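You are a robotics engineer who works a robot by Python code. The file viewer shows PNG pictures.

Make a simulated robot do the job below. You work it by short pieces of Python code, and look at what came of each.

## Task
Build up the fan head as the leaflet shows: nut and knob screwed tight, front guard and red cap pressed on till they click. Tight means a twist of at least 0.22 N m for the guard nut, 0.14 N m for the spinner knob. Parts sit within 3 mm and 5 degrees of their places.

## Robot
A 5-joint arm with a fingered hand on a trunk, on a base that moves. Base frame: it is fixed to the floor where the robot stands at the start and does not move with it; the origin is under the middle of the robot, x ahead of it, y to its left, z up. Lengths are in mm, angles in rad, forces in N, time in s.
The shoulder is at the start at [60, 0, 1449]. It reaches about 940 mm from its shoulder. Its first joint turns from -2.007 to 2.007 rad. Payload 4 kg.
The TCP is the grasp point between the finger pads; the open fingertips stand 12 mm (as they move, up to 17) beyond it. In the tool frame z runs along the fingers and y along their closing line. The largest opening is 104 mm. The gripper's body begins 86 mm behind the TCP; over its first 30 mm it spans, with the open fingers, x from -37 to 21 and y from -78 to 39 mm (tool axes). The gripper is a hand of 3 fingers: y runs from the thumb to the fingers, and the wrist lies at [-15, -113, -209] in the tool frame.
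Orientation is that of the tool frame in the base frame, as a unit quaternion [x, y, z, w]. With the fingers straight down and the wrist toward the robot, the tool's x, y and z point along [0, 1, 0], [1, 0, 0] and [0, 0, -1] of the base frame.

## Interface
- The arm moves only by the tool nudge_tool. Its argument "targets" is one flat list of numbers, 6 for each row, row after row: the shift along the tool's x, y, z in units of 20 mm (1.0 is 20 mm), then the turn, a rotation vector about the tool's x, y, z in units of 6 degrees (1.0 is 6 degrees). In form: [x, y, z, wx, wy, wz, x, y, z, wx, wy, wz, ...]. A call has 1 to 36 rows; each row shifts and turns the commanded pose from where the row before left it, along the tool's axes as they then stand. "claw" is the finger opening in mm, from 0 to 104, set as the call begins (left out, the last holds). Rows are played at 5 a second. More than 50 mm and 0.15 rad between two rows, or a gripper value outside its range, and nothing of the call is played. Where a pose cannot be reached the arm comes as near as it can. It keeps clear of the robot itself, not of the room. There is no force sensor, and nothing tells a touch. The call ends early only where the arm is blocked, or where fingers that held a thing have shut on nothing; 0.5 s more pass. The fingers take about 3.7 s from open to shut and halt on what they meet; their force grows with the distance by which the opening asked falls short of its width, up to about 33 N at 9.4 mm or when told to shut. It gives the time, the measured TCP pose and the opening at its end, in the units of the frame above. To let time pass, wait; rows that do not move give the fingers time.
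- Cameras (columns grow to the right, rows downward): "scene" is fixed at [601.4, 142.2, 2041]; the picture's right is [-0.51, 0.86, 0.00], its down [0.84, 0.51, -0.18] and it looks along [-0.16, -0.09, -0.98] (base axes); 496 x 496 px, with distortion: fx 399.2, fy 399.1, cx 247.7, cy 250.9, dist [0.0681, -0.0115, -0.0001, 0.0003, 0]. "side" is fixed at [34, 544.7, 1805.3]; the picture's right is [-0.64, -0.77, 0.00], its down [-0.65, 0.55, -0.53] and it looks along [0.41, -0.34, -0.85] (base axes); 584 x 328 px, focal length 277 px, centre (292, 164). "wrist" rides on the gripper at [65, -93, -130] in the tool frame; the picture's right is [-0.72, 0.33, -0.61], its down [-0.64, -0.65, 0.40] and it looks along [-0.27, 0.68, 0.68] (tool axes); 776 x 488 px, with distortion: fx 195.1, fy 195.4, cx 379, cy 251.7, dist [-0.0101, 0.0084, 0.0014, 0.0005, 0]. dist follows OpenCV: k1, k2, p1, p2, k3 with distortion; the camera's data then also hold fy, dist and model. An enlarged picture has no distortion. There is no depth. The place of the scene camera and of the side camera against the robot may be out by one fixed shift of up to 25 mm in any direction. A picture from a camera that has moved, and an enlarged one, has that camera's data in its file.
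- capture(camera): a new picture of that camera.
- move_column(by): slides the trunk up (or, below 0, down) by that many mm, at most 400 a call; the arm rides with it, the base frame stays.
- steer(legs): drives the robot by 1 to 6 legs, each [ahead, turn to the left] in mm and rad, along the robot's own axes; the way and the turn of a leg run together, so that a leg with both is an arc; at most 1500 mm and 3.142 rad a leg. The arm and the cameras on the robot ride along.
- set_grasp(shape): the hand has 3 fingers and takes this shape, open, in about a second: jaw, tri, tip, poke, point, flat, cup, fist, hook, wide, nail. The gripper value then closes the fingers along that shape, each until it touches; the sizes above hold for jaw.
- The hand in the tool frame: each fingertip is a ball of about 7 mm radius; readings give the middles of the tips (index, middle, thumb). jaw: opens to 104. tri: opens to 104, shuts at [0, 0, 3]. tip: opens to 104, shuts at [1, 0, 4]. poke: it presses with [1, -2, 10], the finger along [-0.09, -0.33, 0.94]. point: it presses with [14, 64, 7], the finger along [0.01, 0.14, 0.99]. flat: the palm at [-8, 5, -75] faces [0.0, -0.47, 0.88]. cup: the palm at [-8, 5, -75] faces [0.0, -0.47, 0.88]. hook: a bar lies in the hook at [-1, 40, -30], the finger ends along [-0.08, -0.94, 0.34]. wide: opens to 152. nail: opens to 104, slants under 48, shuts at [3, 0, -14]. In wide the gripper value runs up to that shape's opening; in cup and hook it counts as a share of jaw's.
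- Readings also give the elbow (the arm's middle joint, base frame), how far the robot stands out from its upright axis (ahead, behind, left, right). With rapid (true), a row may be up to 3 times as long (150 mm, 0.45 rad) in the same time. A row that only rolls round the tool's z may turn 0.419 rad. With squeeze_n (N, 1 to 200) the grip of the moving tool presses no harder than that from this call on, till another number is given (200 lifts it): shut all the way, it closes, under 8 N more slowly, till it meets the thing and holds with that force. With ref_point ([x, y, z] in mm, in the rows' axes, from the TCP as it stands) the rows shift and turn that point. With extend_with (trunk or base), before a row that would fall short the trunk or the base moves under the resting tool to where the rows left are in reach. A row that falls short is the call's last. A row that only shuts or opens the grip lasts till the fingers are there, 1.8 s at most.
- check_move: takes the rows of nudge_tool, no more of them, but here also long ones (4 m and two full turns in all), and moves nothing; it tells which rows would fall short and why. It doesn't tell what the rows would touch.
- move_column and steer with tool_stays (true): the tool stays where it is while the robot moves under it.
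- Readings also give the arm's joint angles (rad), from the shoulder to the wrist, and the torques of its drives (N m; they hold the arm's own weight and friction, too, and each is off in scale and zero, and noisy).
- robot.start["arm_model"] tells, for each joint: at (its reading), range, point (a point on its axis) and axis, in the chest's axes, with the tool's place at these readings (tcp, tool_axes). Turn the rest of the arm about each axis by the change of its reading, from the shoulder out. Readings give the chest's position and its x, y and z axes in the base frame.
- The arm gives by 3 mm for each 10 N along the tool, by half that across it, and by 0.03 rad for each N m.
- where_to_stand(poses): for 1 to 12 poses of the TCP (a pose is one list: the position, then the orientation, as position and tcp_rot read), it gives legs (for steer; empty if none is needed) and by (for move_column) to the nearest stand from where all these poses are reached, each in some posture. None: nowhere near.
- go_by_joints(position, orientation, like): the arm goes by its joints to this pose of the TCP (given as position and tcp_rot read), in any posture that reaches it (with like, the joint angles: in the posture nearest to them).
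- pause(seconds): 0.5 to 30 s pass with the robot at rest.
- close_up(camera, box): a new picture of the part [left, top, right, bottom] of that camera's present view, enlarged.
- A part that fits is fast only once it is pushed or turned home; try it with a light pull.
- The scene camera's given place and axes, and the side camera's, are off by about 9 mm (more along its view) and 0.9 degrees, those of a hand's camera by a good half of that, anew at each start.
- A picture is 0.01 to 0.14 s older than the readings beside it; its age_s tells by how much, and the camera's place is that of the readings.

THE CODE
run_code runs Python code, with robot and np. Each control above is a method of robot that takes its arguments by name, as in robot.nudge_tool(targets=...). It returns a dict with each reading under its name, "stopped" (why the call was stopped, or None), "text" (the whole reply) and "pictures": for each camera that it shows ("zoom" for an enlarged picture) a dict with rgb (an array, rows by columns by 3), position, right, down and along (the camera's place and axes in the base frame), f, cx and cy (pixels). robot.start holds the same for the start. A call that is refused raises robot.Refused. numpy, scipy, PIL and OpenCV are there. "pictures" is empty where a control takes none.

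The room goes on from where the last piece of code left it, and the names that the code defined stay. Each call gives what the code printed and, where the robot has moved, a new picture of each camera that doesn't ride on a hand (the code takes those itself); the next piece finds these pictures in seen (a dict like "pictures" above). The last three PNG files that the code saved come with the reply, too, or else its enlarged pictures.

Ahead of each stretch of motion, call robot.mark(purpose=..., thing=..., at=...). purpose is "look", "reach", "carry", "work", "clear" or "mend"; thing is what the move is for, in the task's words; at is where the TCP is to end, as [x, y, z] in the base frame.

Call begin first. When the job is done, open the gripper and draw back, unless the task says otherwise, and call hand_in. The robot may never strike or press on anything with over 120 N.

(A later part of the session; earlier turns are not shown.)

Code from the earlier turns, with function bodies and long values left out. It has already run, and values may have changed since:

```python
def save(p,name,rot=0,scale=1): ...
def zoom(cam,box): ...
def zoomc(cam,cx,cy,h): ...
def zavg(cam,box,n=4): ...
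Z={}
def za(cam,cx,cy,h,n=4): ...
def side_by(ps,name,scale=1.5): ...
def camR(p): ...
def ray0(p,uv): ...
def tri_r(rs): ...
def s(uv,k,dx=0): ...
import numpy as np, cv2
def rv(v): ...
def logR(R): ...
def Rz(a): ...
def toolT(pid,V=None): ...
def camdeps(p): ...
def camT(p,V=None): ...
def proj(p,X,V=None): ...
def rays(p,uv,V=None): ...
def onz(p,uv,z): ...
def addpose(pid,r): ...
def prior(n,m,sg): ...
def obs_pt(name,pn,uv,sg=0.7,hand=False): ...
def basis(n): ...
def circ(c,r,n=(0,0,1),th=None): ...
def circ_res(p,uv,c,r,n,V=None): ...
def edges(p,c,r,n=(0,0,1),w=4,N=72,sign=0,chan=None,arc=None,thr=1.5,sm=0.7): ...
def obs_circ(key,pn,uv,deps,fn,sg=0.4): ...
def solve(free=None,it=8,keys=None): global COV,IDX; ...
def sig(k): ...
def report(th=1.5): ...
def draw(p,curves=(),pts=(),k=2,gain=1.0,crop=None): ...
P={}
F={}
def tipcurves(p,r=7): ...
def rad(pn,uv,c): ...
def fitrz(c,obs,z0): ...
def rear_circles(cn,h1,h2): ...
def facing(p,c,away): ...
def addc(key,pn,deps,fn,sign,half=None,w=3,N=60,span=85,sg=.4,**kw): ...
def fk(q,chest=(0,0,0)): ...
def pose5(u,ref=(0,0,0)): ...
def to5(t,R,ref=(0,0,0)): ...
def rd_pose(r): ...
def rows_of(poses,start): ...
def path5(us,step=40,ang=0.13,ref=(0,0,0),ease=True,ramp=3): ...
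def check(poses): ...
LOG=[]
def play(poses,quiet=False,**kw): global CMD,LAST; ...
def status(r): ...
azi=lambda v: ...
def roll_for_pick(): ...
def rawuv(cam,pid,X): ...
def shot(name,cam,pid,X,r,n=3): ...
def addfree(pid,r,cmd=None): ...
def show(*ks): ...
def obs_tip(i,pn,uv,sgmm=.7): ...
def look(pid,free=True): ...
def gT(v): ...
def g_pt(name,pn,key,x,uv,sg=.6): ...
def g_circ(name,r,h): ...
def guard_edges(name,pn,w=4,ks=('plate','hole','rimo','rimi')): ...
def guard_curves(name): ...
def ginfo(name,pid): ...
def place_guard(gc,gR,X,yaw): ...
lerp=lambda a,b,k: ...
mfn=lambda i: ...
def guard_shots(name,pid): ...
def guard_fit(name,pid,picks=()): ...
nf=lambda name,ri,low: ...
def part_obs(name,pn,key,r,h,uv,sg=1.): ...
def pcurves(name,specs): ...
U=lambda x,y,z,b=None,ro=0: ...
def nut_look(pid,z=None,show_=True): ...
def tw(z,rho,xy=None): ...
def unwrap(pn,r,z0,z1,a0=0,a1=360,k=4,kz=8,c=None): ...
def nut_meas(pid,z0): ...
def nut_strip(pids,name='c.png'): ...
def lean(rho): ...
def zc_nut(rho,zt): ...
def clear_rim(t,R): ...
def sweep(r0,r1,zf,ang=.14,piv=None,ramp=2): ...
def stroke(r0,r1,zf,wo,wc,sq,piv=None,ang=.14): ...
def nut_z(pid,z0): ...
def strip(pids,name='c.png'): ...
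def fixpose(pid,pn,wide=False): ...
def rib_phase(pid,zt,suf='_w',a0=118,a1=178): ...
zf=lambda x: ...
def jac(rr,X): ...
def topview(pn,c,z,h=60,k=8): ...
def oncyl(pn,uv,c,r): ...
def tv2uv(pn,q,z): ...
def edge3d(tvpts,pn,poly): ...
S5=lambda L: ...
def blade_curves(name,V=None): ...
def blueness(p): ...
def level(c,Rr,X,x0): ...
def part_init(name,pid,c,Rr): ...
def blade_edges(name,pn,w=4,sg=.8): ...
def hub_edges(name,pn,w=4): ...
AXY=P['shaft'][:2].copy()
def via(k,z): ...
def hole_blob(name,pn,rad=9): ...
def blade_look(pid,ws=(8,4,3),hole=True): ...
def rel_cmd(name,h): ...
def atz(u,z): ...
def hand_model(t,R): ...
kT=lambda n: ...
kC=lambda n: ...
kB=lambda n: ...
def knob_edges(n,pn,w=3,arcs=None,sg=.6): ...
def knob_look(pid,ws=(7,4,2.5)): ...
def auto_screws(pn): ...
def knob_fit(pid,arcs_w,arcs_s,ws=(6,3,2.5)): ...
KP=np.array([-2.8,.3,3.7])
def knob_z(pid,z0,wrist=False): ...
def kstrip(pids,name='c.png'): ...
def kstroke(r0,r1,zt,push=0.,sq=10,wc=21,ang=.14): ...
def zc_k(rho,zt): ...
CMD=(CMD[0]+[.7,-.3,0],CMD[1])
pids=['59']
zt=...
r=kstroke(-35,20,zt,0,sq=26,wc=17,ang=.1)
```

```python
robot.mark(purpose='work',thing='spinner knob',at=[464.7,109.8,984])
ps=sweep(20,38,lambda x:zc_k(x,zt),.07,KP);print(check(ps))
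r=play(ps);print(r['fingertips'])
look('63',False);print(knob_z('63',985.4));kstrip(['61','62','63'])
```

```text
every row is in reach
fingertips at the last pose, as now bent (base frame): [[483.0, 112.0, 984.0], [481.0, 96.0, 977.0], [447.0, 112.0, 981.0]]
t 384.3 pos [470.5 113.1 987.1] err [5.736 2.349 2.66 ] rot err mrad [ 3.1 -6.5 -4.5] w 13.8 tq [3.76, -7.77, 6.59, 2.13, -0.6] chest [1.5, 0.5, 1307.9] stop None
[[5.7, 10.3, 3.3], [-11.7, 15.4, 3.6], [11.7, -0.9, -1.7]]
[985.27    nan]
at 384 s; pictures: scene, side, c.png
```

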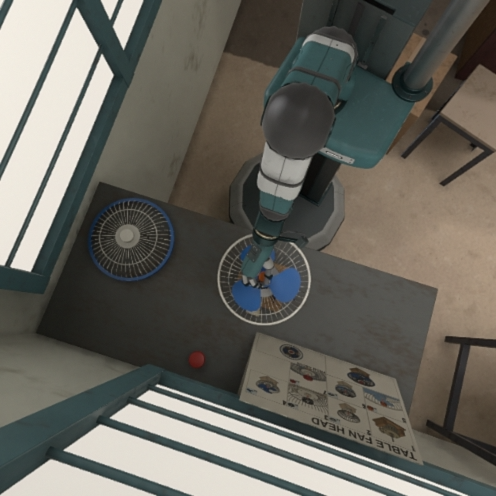

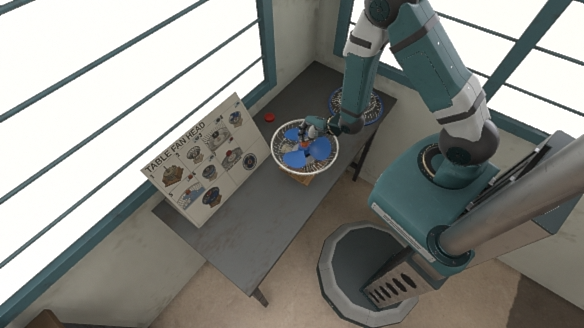

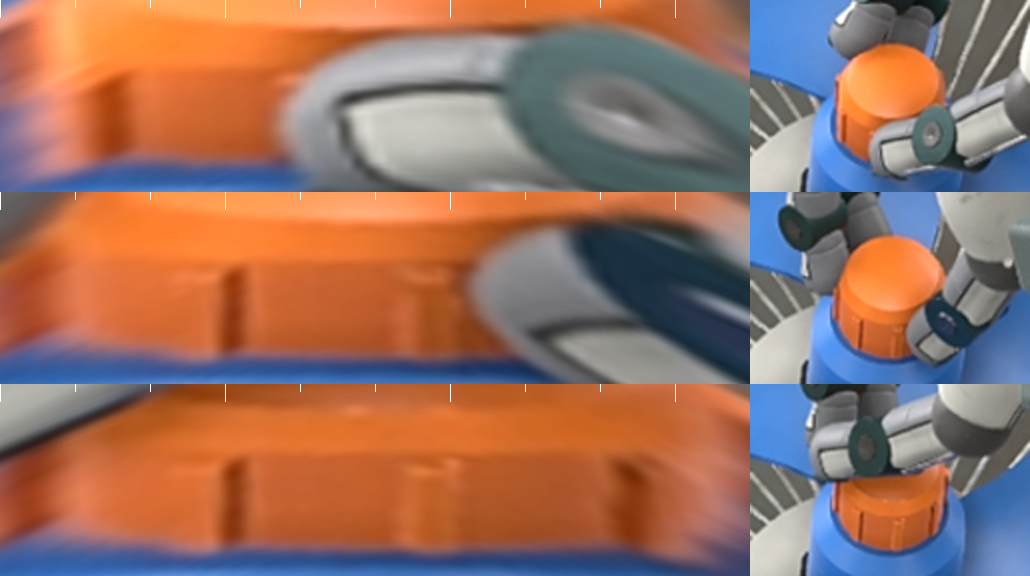

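```python
robot.mark(purpose='work',thing='spinner knob',at=[464.7,109.8,982])
zf=lambda x:978.0+max(0,abs(x)-20)*0.11
ps=[CMD]+sweep(38,-22,zf,.148,KP);txt=check(ps);print(txt);assert 'fall short' not in txt
r=play(ps,claw=42);print(r['fingertips'],r['joint angles'] if 'joint angles' in r else r.keys())
R_free=r
look('64',False);print(knob_z('64',985.4));kstrip(['62','63','64'])
```

```text
every row is in reach
fingertips at the last pose, as now bent (base frame): [[470.0, 122.0, 977.0], [482.0, 110.0, 980.0], [456.0, 121.0, 981.0]]
t 387.4 pos [463.6 111.4 981.2] err [ 1.066 -1.2    0.046] rot err mrad [ 0.3  0.9 -1.4] w 43.3 tq [0.67, -14.12, -2.25, -0.74, 0.05] chest [0.5, 0.4, 1307.0] stop None
[[6.4, 28.7, 4.3], [-11.2, 27.4, 4.6], [-1.1, -29.0, 2.5]] [-0.269, 0.707, 0.0, 2.395, 0.0, -0.641, -0.384]
[985.25 985.41]
at 387 s; pictures: scene, side, c.png
```

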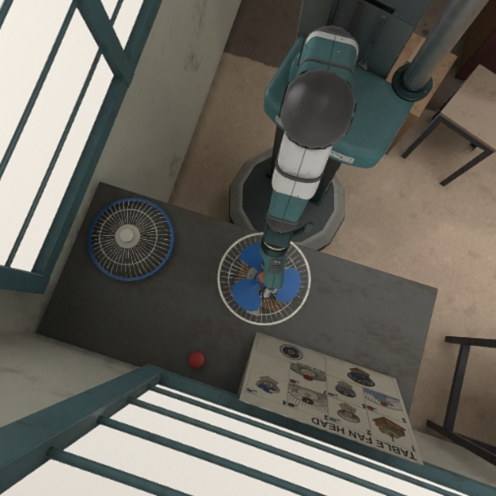

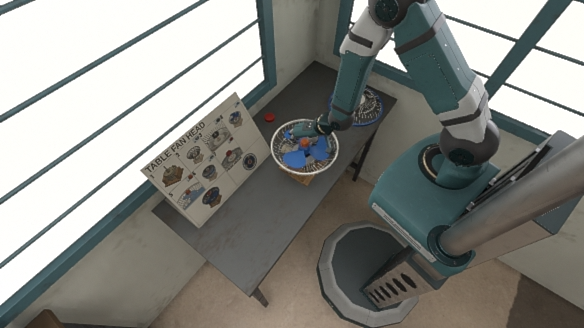

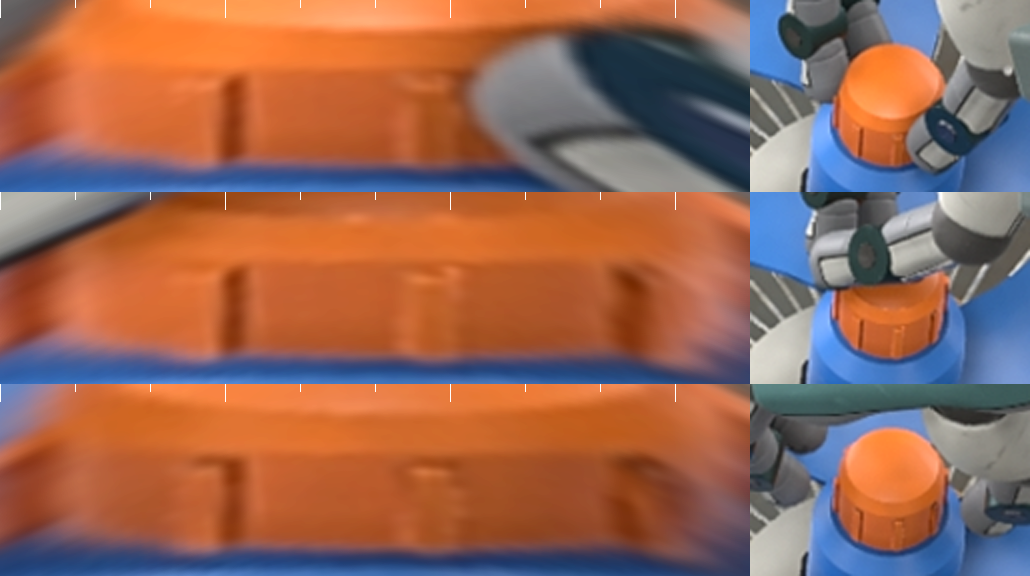

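```python
ps=[CMD]+sweep(-22,2,zf,.07,KP);txt=check(ps);assert 'fall short' not in txt
r=play(ps,claw=16,squeeze_n=28);print(r['fingertips'],r['joint torques'])
look('65',False);print(knob_z('65',985.4));kstrip(['62','64','65'])
```

```text
t 390.1 pos [463.8 111.7 981.9] err [-0.093 -0.65   0.142] rot err mrad [-2.1 -3.8  3.8] w 20.6 tq [1.5, -15.01, -1.73, -0.67, 0.1] chest [0.4, 0.7, 1307.0] stop None
[[5.7, 14.6, 4.5], [-9.9, 17.5, 3.9], [-4.2, -20.6, 2.4]] [1.5, -15.01, -0.02, -1.73, -0.01, -0.67, 0.1]
[985.3  985.48]
at 390 s; pictures: scene, side, c.png
```

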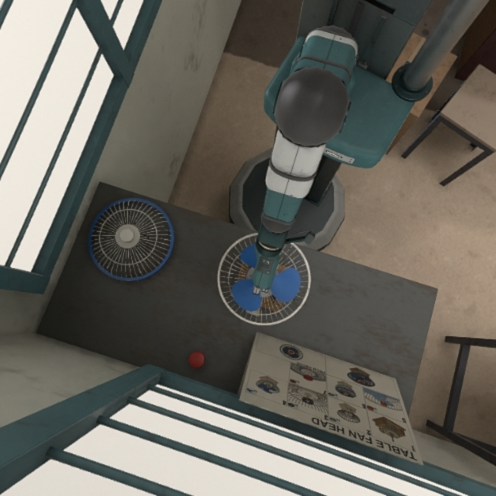

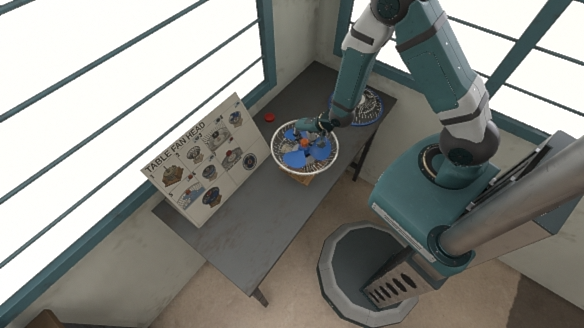

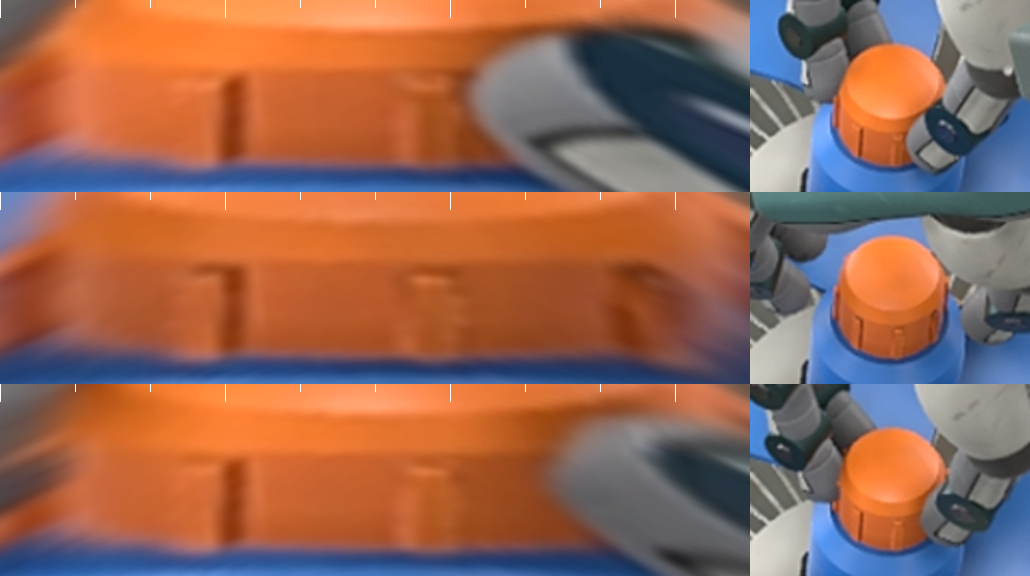

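```python
R65=r
ps=sweep(2,22,zf,.06,KP);txt=check(ps);assert 'fall short' not in txt
r=play(ps);print(r['fingertips'],r['joint torques']);R66=r
look('66',False);print(knob_z('66',985.4));kstrip(['64','65','66'])
```

```text
t 392.2 pos [466.2 114.5 981.2] err [ 1.575  2.887 -1.277] rot err mrad [-3.3 -5.7  6.3] w 20.0 tq [7.73, -13.59, 0.64, 0.03, -0.42] chest [0.7, 1.8, 1306.8] stop None
[[5.5, 12.1, 2.9], [-11.6, 17.0, 3.0], [8.2, -16.6, 1.7]] [7.73, -13.59, 0.75, 0.64, 0.05, 0.03, -0.42]
[984.42 985.49]
at 392 s; pictures: scene, side, c.png
```

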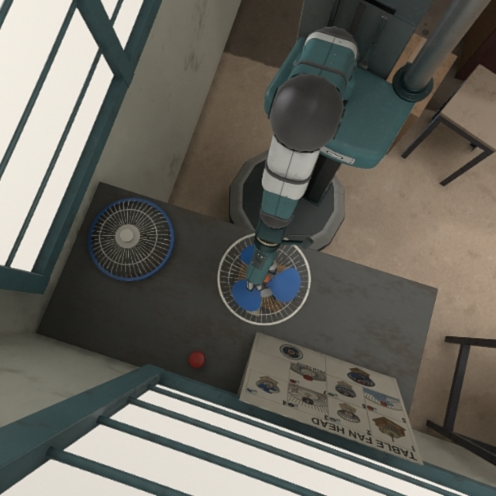

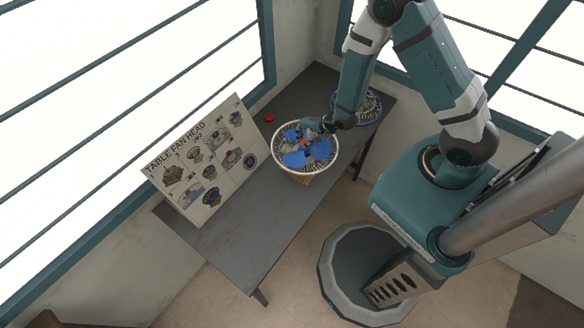

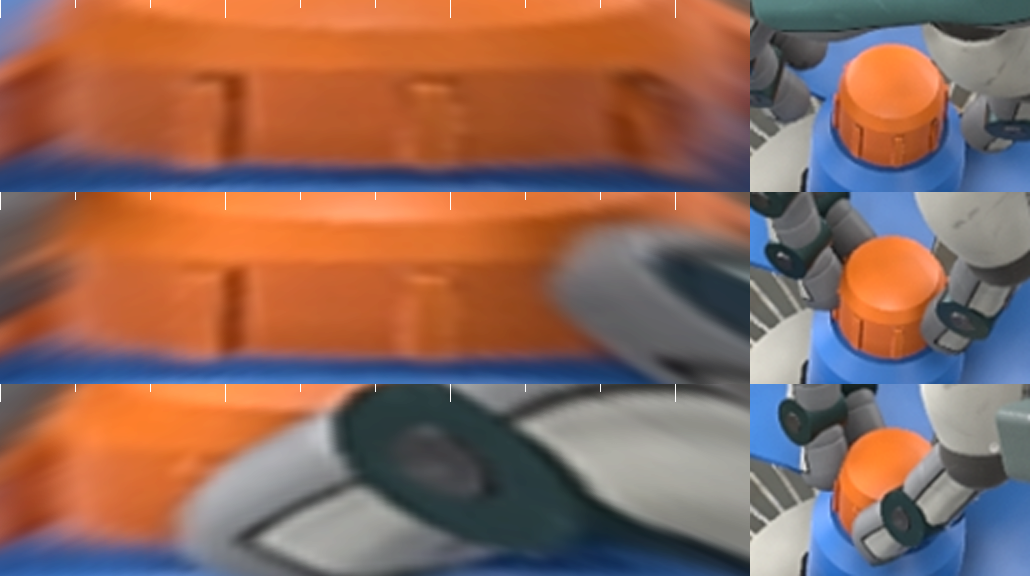

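```python
X=np.r_[AXY,978]
idx=[0,1,3,5,6]
def est(rr,base):
    J=jac(rr,X);
    if J.shape[0]==7: J=J[idx]
    d=np.array(rr['joint torques'])[idx]-np.array(base)
    W=1/np.array([.4,.6,.3,.08,.03])
    A=J[:,[0,1,2,5]]
    x=np.linalg.lstsq(A*W[:,None],d*W,rcond=None)[0]
    C=np.linalg.inv((A*W[:,None]).T@(A*W[:,None]))
    return np.round(x,2),np.round(np.sqrt(np.diag(C)),3),np.round(d-A@x,2)
print(np.round(jac(R65,X),3))
R62={'joint angles':[-0.211, 0.717, 0.0, 2.41, 0.0, -0.656, 0.344],'joint torques':[2.52, -15.62, 0.19, -4.33, 0.03, -1.91, 0.29],'chest position':[-0.8, -0.7, 1307.3]}
for n,rr in [('62',R62),('65',R65),('66',R66)]:
    print(n,est(rr,[.6,-14.1,-2.2,-.75,0.0]))
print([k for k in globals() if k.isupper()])
```

```text
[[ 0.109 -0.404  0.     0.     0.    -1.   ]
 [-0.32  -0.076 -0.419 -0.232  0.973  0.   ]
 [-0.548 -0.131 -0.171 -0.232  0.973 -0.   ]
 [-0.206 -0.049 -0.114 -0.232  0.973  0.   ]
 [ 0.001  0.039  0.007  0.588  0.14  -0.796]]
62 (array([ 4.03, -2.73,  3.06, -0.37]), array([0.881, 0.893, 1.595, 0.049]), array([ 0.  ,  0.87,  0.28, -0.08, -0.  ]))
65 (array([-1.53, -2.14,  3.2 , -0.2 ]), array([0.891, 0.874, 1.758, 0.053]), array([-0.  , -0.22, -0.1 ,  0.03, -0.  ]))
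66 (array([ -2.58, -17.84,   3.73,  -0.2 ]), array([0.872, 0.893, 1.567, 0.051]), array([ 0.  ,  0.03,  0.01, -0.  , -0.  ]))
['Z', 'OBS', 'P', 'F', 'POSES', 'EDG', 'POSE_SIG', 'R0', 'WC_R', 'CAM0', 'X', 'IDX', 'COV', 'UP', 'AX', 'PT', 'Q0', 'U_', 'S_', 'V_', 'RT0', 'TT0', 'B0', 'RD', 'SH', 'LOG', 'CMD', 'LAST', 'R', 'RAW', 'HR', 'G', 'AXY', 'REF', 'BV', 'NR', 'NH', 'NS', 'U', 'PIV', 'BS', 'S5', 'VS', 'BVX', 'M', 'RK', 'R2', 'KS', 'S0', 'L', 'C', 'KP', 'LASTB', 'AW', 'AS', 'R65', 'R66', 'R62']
at 392 s; pictures: none, as the robot has not moved
```

```python
print(type(LOG),len(LOG),type(LOG[-1]))
e=LOG[-1]
print(e if not isinstance(e,(dict,tuple,list)) else ([type(x) for x in e] if not isinstance(e,dict) else e.keys()))
for e in LOG:
    rr=e if isinstance(e,dict) else [x for x in e if isinstance(x,dict)][0]
    p=np.array(rr['position'])
    if np.hypot(*(p[:2]-AXY))<15:
        X=np.r_[AXY,p[2]-3.7]
        print(rr['time'],'z',p[2],'roll',round(np.degrees(rr['joint angles'][6])),'w',rr['width'],np.array(rr['joint torques'])[idx],'thx',rr['fingertips'][2][0],est(rr,[.6,-14.1,-2.2,-.75,0.0])[0])
```

```text
.99 -0.88  3.1   0.13]
59.3 z 930.8 roll 52 w 43.2 [  1.57 -12.14   1.38  -0.29  -0.02] thx -0.5 [-7.4  -4.1   4.33 -0.12]
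63.5 z 928.8 roll -55 w 61.5 [  0.58 -13.     0.36  -0.47  -0.01] thx -0.1 [-5.59 -1.57  3.96  0.04]
68.0 z 931.3 roll 52 w 42.2 [  2.31 -12.89   1.26  -0.46   0.09] thx 0.2 [-7.21 -5.49  5.38 -0.28]
72.5 z 928.1 roll -56 w 62.4 [  0.32 -13.16   0.68  -0.38  -0.02] thx -0.8 [-6.42 -1.3   4.07  0.1 ]
77.2 z 930.2 roll 52 w 43.6 [  2.36 -10.47   2.71   0.33  -0.04] thx -0.5 [-9.3  -6.14  2.65 -0.29]
81.8 z 928.4 roll -56 w 60.0 [  0.48 -12.37   0.19  -0.25  -0.01] thx -1.1 [-4.79 -1.25  1.71  0.1 ]
86.7 z 928.9 roll 52 w 44.0 [  0.55 -11.     2.96   0.24   0.05] thx -0.3 [-10.85  -2.06   3.92  -0.31]
91.1 z 928.3 roll -56 w 61.6 [ -0.05 -12.08   0.97   0.04   0.01] thx -0.2 [-6.56 -0.6   1.55  0.17]
95.9 z 931.2 roll 52 w 43.4 [  0.56 -12.46   0.84  -0.16   0.11] thx -1.6 [-6.47 -0.89  2.27 -0.31]
100.4 z 928.7 roll -56 w 60.5 [  0.2  -11.6    1.32   0.15   0.03] thx -0.8 [-7.02 -1.25  1.42  0.13]
105.5 z 930.6 roll 52 w 42.9 [  2.44 -10.7    2.62   0.38   0.01] thx -0.1 [-9.03 -6.07  2.19 -0.37]
110.4 z 927.9 roll -56 w 61.1 [  0.45 -11.59   0.38  -0.02  -0.04] thx 0.8 [-4.75 -1.38  0.36  0.19]
115.1 z 930.3 roll 52 w 43.0 [  2.06 -10.22   2.87   0.8   -0.08] thx 0.9 [-9.14 -5.3  -0.13 -0.31]
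119.4 z 927.4 roll -54 w 61.4 [  0.25 -12.83   0.82  -0.28   0.07] thx 0.1 [-6.67 -0.94  3.87 -0.01]
124.0 z 930.2 roll 49 w 42.7 [  0.84 -10.51   3.25   0.91  -0.02] thx 0.1 [-10.34  -2.52   0.37  -0.36]
128.3 z 927.8 roll -54 w 61.5 [  0.09 -11.62   1.2   -0.11  -0.04] thx -1.0 [-7.06 -1.16  3.11  0.2 ]
132.9 z 929.8 roll 49 w 43.6 [  0.54 -11.84   1.16   0.08   0.05] thx -1.0 [-6.75 -1.05  1.49 -0.26]
137.1 z 928.3 roll -54 w 61.2 [ -0.51 -12.     1.     0.19   0.1 ] thx -0.1 [-6.75  0.65  0.72  0.1 ]
141.7 z 930.7 roll 49 w 43.5 [  2.61 -10.94   2.99   0.5   -0.1 ] thx 0.0 [-9.56 -7.    2.6  -0.22]
146.2 z 926.7 roll -54 w 61.9 [  0.2  -10.61   0.91   0.27   0.  ] thx -0.2 [-5.53 -1.   -0.65  0.2 ]
150.9 z 929.8 roll 49 w 44.4 [ 2.78 -9.16  3.23  1.13 -0.2 ] thx 1.3 [-8.88 -7.21 -1.66 -0.23]
155.4 z 927.8 roll -45 w 60.8 [ -0.09 -10.69   1.55   0.47  -0.07] thx -0.5 [-6.61 -0.8  -0.32  0.29]
158.5 z 925.3 roll 14 w 42.9 [  2.54 -11.17  -0.42  -0.07  -0.07] thx 0.6 [-0.69 -4.53 -3.5  -0.18]
160.2 z 928.1 roll 37 w 42.3 [  1.46 -11.78   1.3    0.26   0.17] thx -1.8 [-6.25 -2.7   1.3  -0.46]
163.1 z 926.4 roll -16 w 59.1 [ -0.52 -11.54  -0.28   0.27  -0.09] thx 0.3 [-2.61  1.55 -4.71  0.2 ]
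164.2 z 926.5 roll -16 w 41.2 [ -1.13 -11.73  -0.98   0.29   0.04] thx -0.4 [-1.6   3.55 -6.97  0.11]
166.1 z 925.1 roll 7 w 42.0 [ -1.02 -12.09  -0.11  -0.15   0.27] thx -0.8 [-3.93  3.47 -0.33 -0.22]
167.9 z 927.2 roll 26 w 41.3 [ -1.01 -11.62  -0.26   0.03   0.71] thx -5.5 [-3.74  5.08 -2.27 -0.86]
181.0 z 1014.1 roll -32 w 34.2 [  0.26 -12.95  -4.06  -0.79  -0.03] thx -1.5 [ 2.5   1.38 -3.81  0.06]
182.0 z 1008.4 roll -31 w 34.1 [  0.61 -12.29  -3.75  -0.91  -0.04] thx -1.5 [ 4.6   1.13 -7.41  0.04]
183.2 z 999.5 roll -30 w 34.1 [  0.84 -13.08  -3.28  -0.81   0.02] thx -1.5 [ 2.79  0.28 -4.44 -0.05]
185.1 z 960.3 roll -30 w 34.0 [  0.48 -13.7   -3.37  -0.85  -0.02] thx -1.5 [ 2.43  0.88 -3.74  0.03]
185.5 z 959.2 roll -30 w 34.1 [  0.69 -12.09  -2.8   -0.58  -0.05] thx -1.5 [ 3.14  0.48 -7.84  0.06]
196.3 z 1002.0 roll 1 w 23.6 [  0.69 -13.45  -3.88  -0.7   -0.05] thx 0.2 [ 0.4  -0.24  0.97  0.05]
198.0 z 994.4 roll -5 w 23.6 [  0.83 -12.75  -4.24  -0.59  -0.05] thx 0.2 [ 0.6  -0.49  0.03  0.03]
199.3 z 988.8 roll -5 w 24.4 [ -0.27 -12.28  -3.19  -0.34   0.01] thx 0.4 [-0.93  1.75 -1.12  0.06]
200.4 z 986.5 roll -5 w 42.2 [  0.33 -13.27  -3.57  -0.65  -0.02] thx -0.2 [0.19 0.6  0.04 0.05]
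203.9 z 983.2 roll -45 w 40.9 [  0.24 -13.89  -1.25  -0.78  -0.01] thx -0.2 [-2.56  0.08  3.    0.05]
208.4 z 985.3 roll 58 w 22.7 [  0.8  -14.5    0.21  -1.31   0.06] thx -0.9 [-6.53 -2.39  8.03  0.05]
213.2 z 981.9 roll -60 w 39.5 [  1.01 -13.35  -0.36  -1.01  -0.01] thx 0.3 [-4.49 -2.01  5.37 -0.09]
218.3 z 984.4 roll 58 w 23.8 [  1.77 -15.14   0.47  -1.49   0.03] thx -0.2 [-7.   -5.08  9.78  0.12]
223.1 z 982.5 roll -61 w 41.0 [  0.28 -13.42  -0.03  -1.    -0.04] thx 0.6 [-5.75 -0.87  5.87  0.04]
228.0 z 985.0 roll 59 w 22.8 [  1.63 -12.77   0.88  -0.7    0.03] thx -0.5 [-6.92 -4.18  5.04 -0.1 ]
232.8 z 981.7 roll -61 w 38.8 [  0.26 -14.    -0.21  -0.88   0.01] thx -0.3 [-5.25 -0.54  5.   -0.02]
237.8 z 985.6 roll 59 w 23.4 [  0.52 -15.17  -0.35  -1.37   0.03] thx 0.3 [-5.34 -1.57  7.23  0.13]
242.7 z 981.4 roll -61 w 40.2 [  0.51 -13.92  -0.38  -0.95  -0.02] thx -0.2 [-4.74 -1.04  5.03 -0.01]
247.6 z 985.1 roll 59 w 23.8 [  1.2  -14.59   0.8   -1.04   0.04] thx 0.1 [-7.39 -3.5   7.26  0.01]
252.6 z 980.7 roll -61 w 40.7 [  0.22 -14.17  -0.09  -0.98   0.04] thx 0.2 [-5.78 -0.42  5.9  -0.08]
257.7 z 983.9 roll 59 w 23.6 [  1.12 -13.83   1.73  -1.09   0.09] thx 0.5 [-9.72 -3.75  9.29 -0.07]
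262.4 z 980.6 roll -61 w 40.9 [  0.04 -13.96   0.6   -1.03  -0.08] thx 0.9 [-7.46 -0.94  7.61  0.12]
267.3 z 984.1 roll 59 w 24.6 [  1.56 -14.33   0.15  -1.38   0.11] thx -0.2 [-6.18 -3.95  8.05 -0.04]
272.1 z 981.5 roll -61 w 41.7 [  0.43 -13.68  -0.33  -1.02  -0.02] thx 0.3 [-5.   -0.93  5.52 -0.01]
277.2 z 984.6 roll 59 w 24.1 [  1.13 -16.41  -0.84  -2.11   0.17] thx 0.8 [-5.02 -2.9  11.    0.09]
281.9 z 980.9 roll -61 w 41.5 [  0.8  -13.5    0.01  -0.94   0.05] thx 0.0 [-5.51 -1.62  5.71 -0.16]
286.8 z 984.6 roll 59 w 22.8 [  0.62 -13.35   0.93  -0.86  -0.05] thx 0.6 [-7.61 -2.43  6.24  0.12]
291.5 z 981.6 roll -61 w 40.9 [ -0.29 -13.46   0.66  -1.03   0.  ] thx 0.0 [-7.89 -0.06  7.6   0.04]
296.5 z 984.7 roll 59 w 24.1 [  1.6  -14.75  -0.08  -1.59   0.02] thx 0.6 [-5.84 -4.51  9.01  0.18]
301.4 z 981.0 roll -61 w 41.1 [  0.41 -13.79  -0.16  -1.08  -0.07] thx 0.1 [-5.46 -1.18  6.25  0.06]
306.5 z 985.9 roll 59 w 23.1 [  0.92 -15.08  -1.03  -1.69   0.03] thx -0.5 [-3.98 -2.4   7.91  0.21]
311.5 z 981.8 roll -61 w 40.2 [  0.81 -13.87   0.15  -0.89   0.05] thx -0.3 [-5.81 -1.74  5.84 -0.15]
316.3 z 985.9 roll 59 w 23.4 [  1.65 -15.76  -1.    -1.8    0.16] thx -1.6 [-4.03 -3.71  8.82  0.01]
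321.2 z 981.5 roll -61 w 40.2 [  0.89 -13.73   0.08  -0.93   0.09] thx 0.2 [-5.69 -1.7   5.9  -0.23]
326.3 z 985.1 roll 59 w 22.5 [  0.09 -14.35   0.6   -0.88  -0.01] thx 0.0 [-7.11 -0.9   5.97  0.08]
331.5 z 981.6 roll -60 w 38.5 [  0.8  -14.32  -0.12  -0.89   0.05] thx -1.2 [-5.21 -1.56  5.42 -0.15]
336.5 z 983.6 roll 58 w 22.0 [  2.98 -14.82  -0.24  -1.21   0.02] thx -0.6 [-4.43 -7.13  6.64  0.02]
341.2 z 982.1 roll -60 w 41.2 [  0.57 -13.65   0.18  -1.12  -0.03] thx 0.2 [-6.29 -1.58  7.31 -0.03]
345.9 z 983.3 roll 58 w 23.6 [  1.25 -14.91  -1.1   -1.6    0.03] thx -0.8 [-3.57 -3.    7.35  0.17]
350.8 z 981.7 roll -60 w 38.9 [ -0.07 -14.12   0.6   -0.97   0.05] thx 0.6 [-7.65 -0.29  7.44 -0.06]
355.7 z 984.4 roll 58 w 23.7 [  0.93 -15.67  -0.2   -1.81   0.11] thx -0.2 [-6.24 -2.79 10.55  0.11]
360.5 z 981.6 roll -60 w 40.2 [ -0.01 -14.13   0.21  -1.01  -0.08] thx 0.5 [-6.56 -0.63  6.82  0.14]
365.4 z 985.1 roll 58 w 25.3 [  2.22 -15.45  -0.56  -1.5    0.  ] thx 0.6 [-4.34 -5.6   7.83  0.17]
370.0 z 981.0 roll -60 w 41.5 [  0.1  -13.34  -0.3   -1.03  -0.01] thx -0.2 [-5.27 -0.25  5.62  0.02]
374.8 z 985.0 roll 58 w 23.3 [  1.59 -14.71  -0.34  -1.33   0.13] thx -0.7 [-4.96 -3.58  7.07 -0.09]
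378.9 z 983.6 roll -35 w 41.3 [  0.14 -14.09  -1.89  -0.71   0.04] thx -0.2 [-1.03  0.85  0.78  0.  ]
382.6 z 982.5 roll 20 w 22.7 [  2.52 -15.62  -4.33  -1.91   0.29] thx -5.2 [ 4.03 -2.73  3.08 -0.37]
384.3 z 987.1 roll 38 w 13.8 [ 3.76 -7.77  6.59  2.13 -0.6 ] thx 11.7 [-13.92 -11.57   0.    -0.02]
387.4 z 981.2 roll -22 w 43.3 [  0.67 -14.12  -2.25  -0.74   0.05] thx -1.1 [ 0.1   0.01 -0.2  -0.06]
390.1 z 981.9 roll 2 w 20.6 [  1.5  -15.01  -1.73  -0.67   0.1 ] thx -4.2 [-1.53 -2.14  3.2  -0.2 ]
392.2 z 981.2 roll 22 w 20.0 [  7.73 -13.59   0.64   0.03  -0.42] thx 8.2 [ -2.58 -17.82   3.74  -0.21]
at 392 s; pictures: none, as the robot has not moved
```

```python
for i in range(4):
    c_=robot.capture(camera='wrist')
    print({k:v for k,v in c_.items() if k in('time','joint torques')})
print(c_.keys())
save(c_['pictures']['wrist']['rgb'],'a.png')
print(P['ftop'],P['ctop'],[k for k in P if k.startswith('f') or k.startswith('c')])
save(side_by(Z['front_sc']['rgb'],Z['front_si']['rgb']),'b.png')
```

```text
{}
{}
{}
{}
dict_keys(['stopped', 'text', 'taken', 'pictures'])
[ 555.629 -305.672  875.869] [756.676  60.957 832.633] ['c1', 'c2', 'c3', 'ftop', 'ctop']
Traceback (most recent call last):
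  File "code73", line 7, in <module>
    save(side_by(Z['front_sc']['rgb'],Z['front_si']['rgb']),'b.png')
         ~~~~~~~^^^^^^^^^^^^^^^^^^^^^^^^^^^^^^^^^^^^^^^^^^^
  File "code3", line 12, in side_by
    o=o.resize((int(W*scale),int(H*scale)),Image.LANCZOS);o.save(name)
                                                          ~~~~~~^^^^^^
ValueError: The truth value of an array with more than one element is ambiguous. Use a.any() or a.all()
at 392 s; pictures: a.png
```

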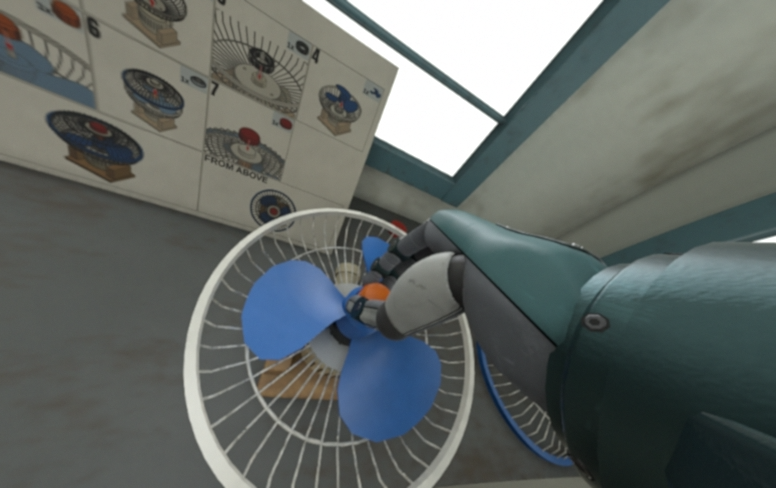

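```python
a=robot.close_up(camera='wrist',box=[85,20,215,150])['pictures']['zoom']['rgb']
b=robot.close_up(camera='wrist',box=[185,100,315,230])['pictures']['zoom']['rgb']
c=robot.close_up(camera='wrist',box=[30,80,160,210])['pictures']['zoom']['rgb']
print(a.shape)
g=lambda x:np.clip(x*1.7,0,255).astype(np.uint8)
save(np.hstack([g(a),g(b),g(c)]),'a.png')
p=shot('fr_sc','scene','66',[556,-305,850],150,6);save(g(p['rgb']),'b.png')
p=shot('fr_si','side','66',[556,-305,850],150,6);save(g(p['rgb']),'c.png')
```

```text
(487, 776, 3)
at 392 s; pictures: b.png, c.png
```

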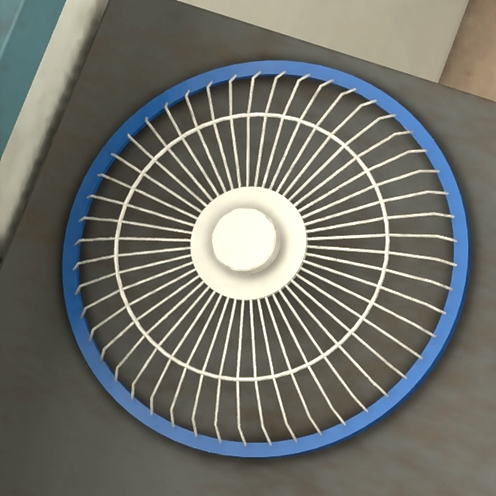

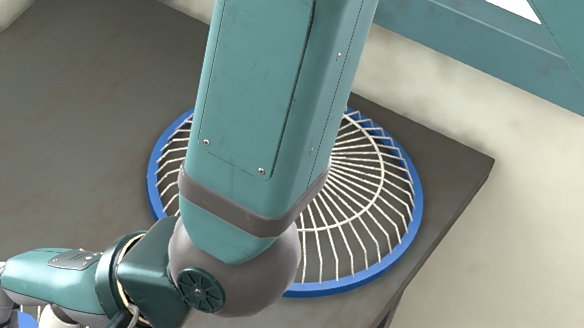

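```python
save(np.vstack([g(a),g(b),g(c)]),'a1.png')
save(g(Z['front_si']['rgb']),'b1.png')
print([k for k in Z if not k.startswith('kz')])
save(np.vstack([g(Z['w0b']['rgb']),g(Z['f8_w']['rgb'])]) if Z['w0b']['rgb'].shape[1]==Z['f8_w']['rgb'].shape[1] else g(Z['f8_w']['rgb']),'c1.png')
```

```text
['motor_sc', 'motor_si', 'rear_sc', 'rear_si', 'front_sc', 'front_si', 'blade_sc', 'blade_si', 'hand_sc', 'hand_si', 'small_sc', 'small_si', 'nut_sc', 'nut_si', 'hand_w', 'w0a', 'w0b', 'w0c', 't1', 'h1_sc', 'h1_si', 'r1_w', 'r1b_w', 'm1_w', 'f1_w', 'r2b_w', 'h2_si', 'h2_sc', 'g3_w', 'g3_sc', 'g3_si', 'g4_w', 'g4_sc', 'g4_si', 'g5_w', 'g5_sc', 'g5_si', 'g6_w', 'g6_sc', 'g6_si', 'g7_w', 'g7_sc', 'g7_si', 'h8_sc', 'h8_si', 'n8_w', 'b8_w', 'f8_w', 'n9_w', 'n10_w', 'n10_si', 'n11_w', 'n11_si', 'n11_sc', 'n12_w', 'n12_si', 'n13_w', 'n13_si', 'n14_w', 'n14_si', 'n15_w', 'n15_si', 'n16_w', 'n16_si', 'n17_w', 'n17_si', 'n18_w', 'n18_si', 'n19_w', 'n19_si', 'n20_w', 'n20_si', 'n21_w', 'n21_si', 'n22_w', 'n22_si', 'n23_w', 'n23_si', 'n24_w', 'n24_si', 'n25_w', 'n25_si', 'n26_w', 'n26_si', 'n27_w', 'n27_si', 'n28_w', 'n28_si', 'n29_w', 'n29_si', 'n30_w', 'n30_si', 'b30_si', 'b30_sc', 'b31_w', 'b31_si', 'm31_sc', 'b32_w', 'b32_si', 'b32_sc', 'b33_w', 'b33_si', 'b33_sc', 'b34_w', 'b34_si', 'b34_sc', 'b35_w', 'b35_si', 'b35_sc', 't', 'b36_w', 'b36_si', 'b36_sc', 'b37_w', 'b37_si', 'b37_sc', 'k38_w', 'k38_si', 'k38_sc', 'k39_w', 'k39_si', 'k40_w', 'k40_si', 'k40_sc', 'k41_w', 'k41_si', 'k41_sc', 'k42_w', 'k42_si', 'k42_sc', 'k43_w', 'k43_si', 'k43_sc', 'fr_sc', 'fr_si']
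at 392 s; pictures: a1.png, b1.png, c1.png
```

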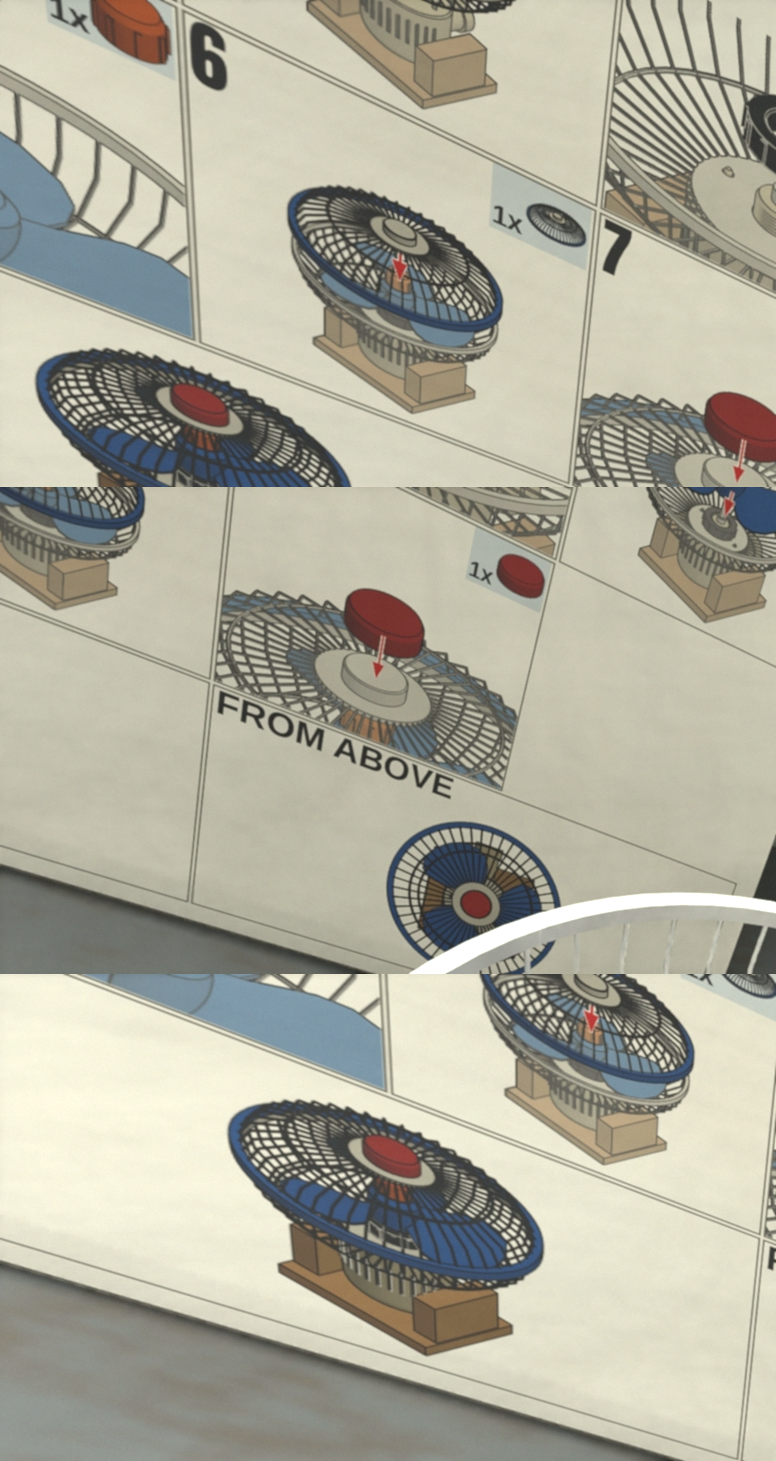

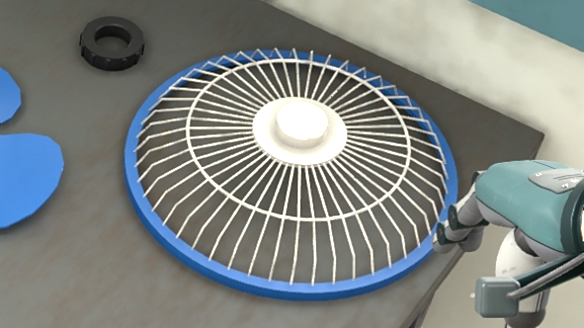

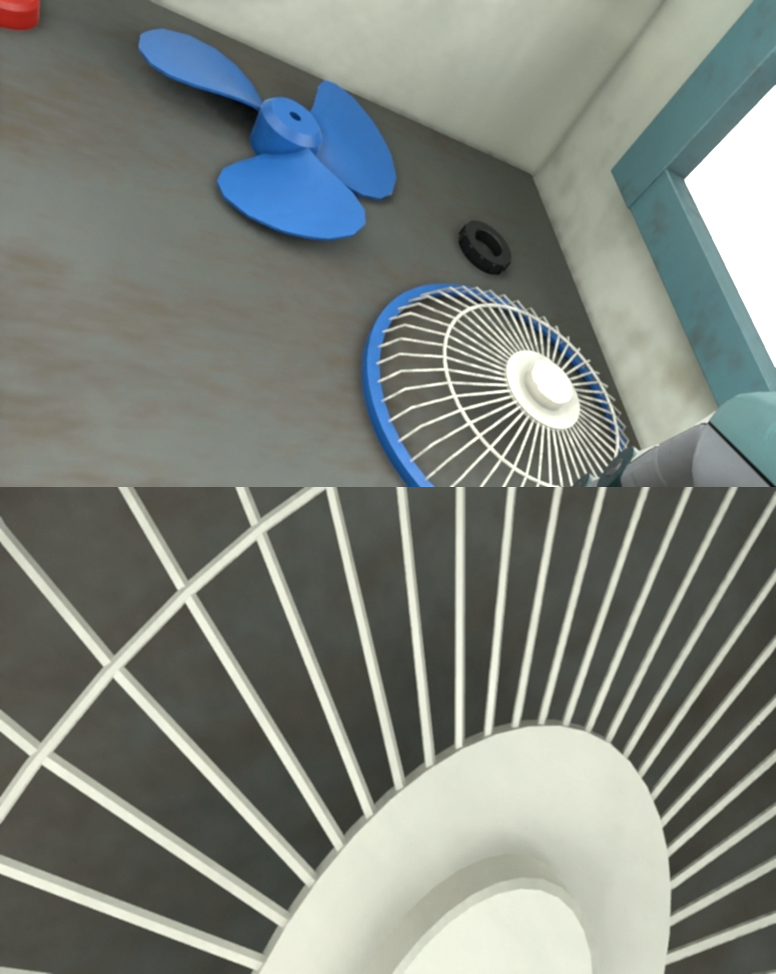

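```python
P['fg0']=np.r_[P['ftop'],0,0,0]
FS=[(20,0),(20,-10),(36.4,-10),(85.6,-17),(130.8,-45.5),(130.8,-57.5),(121,-45.5)]
def ov(pn,name,specs,k=2,gain=1.3): 
    return draw(Z[pn],pcurves(name,specs),(),k,gain)
im=ov('fr_sc','fg0',FS);print(type(im))
save(im,'a.png');save(ov('front_si','fg0',FS),'b.png');save(np.vstack([np.array(ov('f8_w','fg0',FS,1)),np.array(ov('w0b','fg0',FS,1))]),'c.png')
print([k for k in F if 'ftop' in str(F[k][0])])
```

```text
<class 'numpy.ndarray'>
['pt:ftop:front_sc', 'pt:ftop:front_si', 'pt:ftop:w0b']
at 392 s; pictures: a.png, b.png, c.png
```

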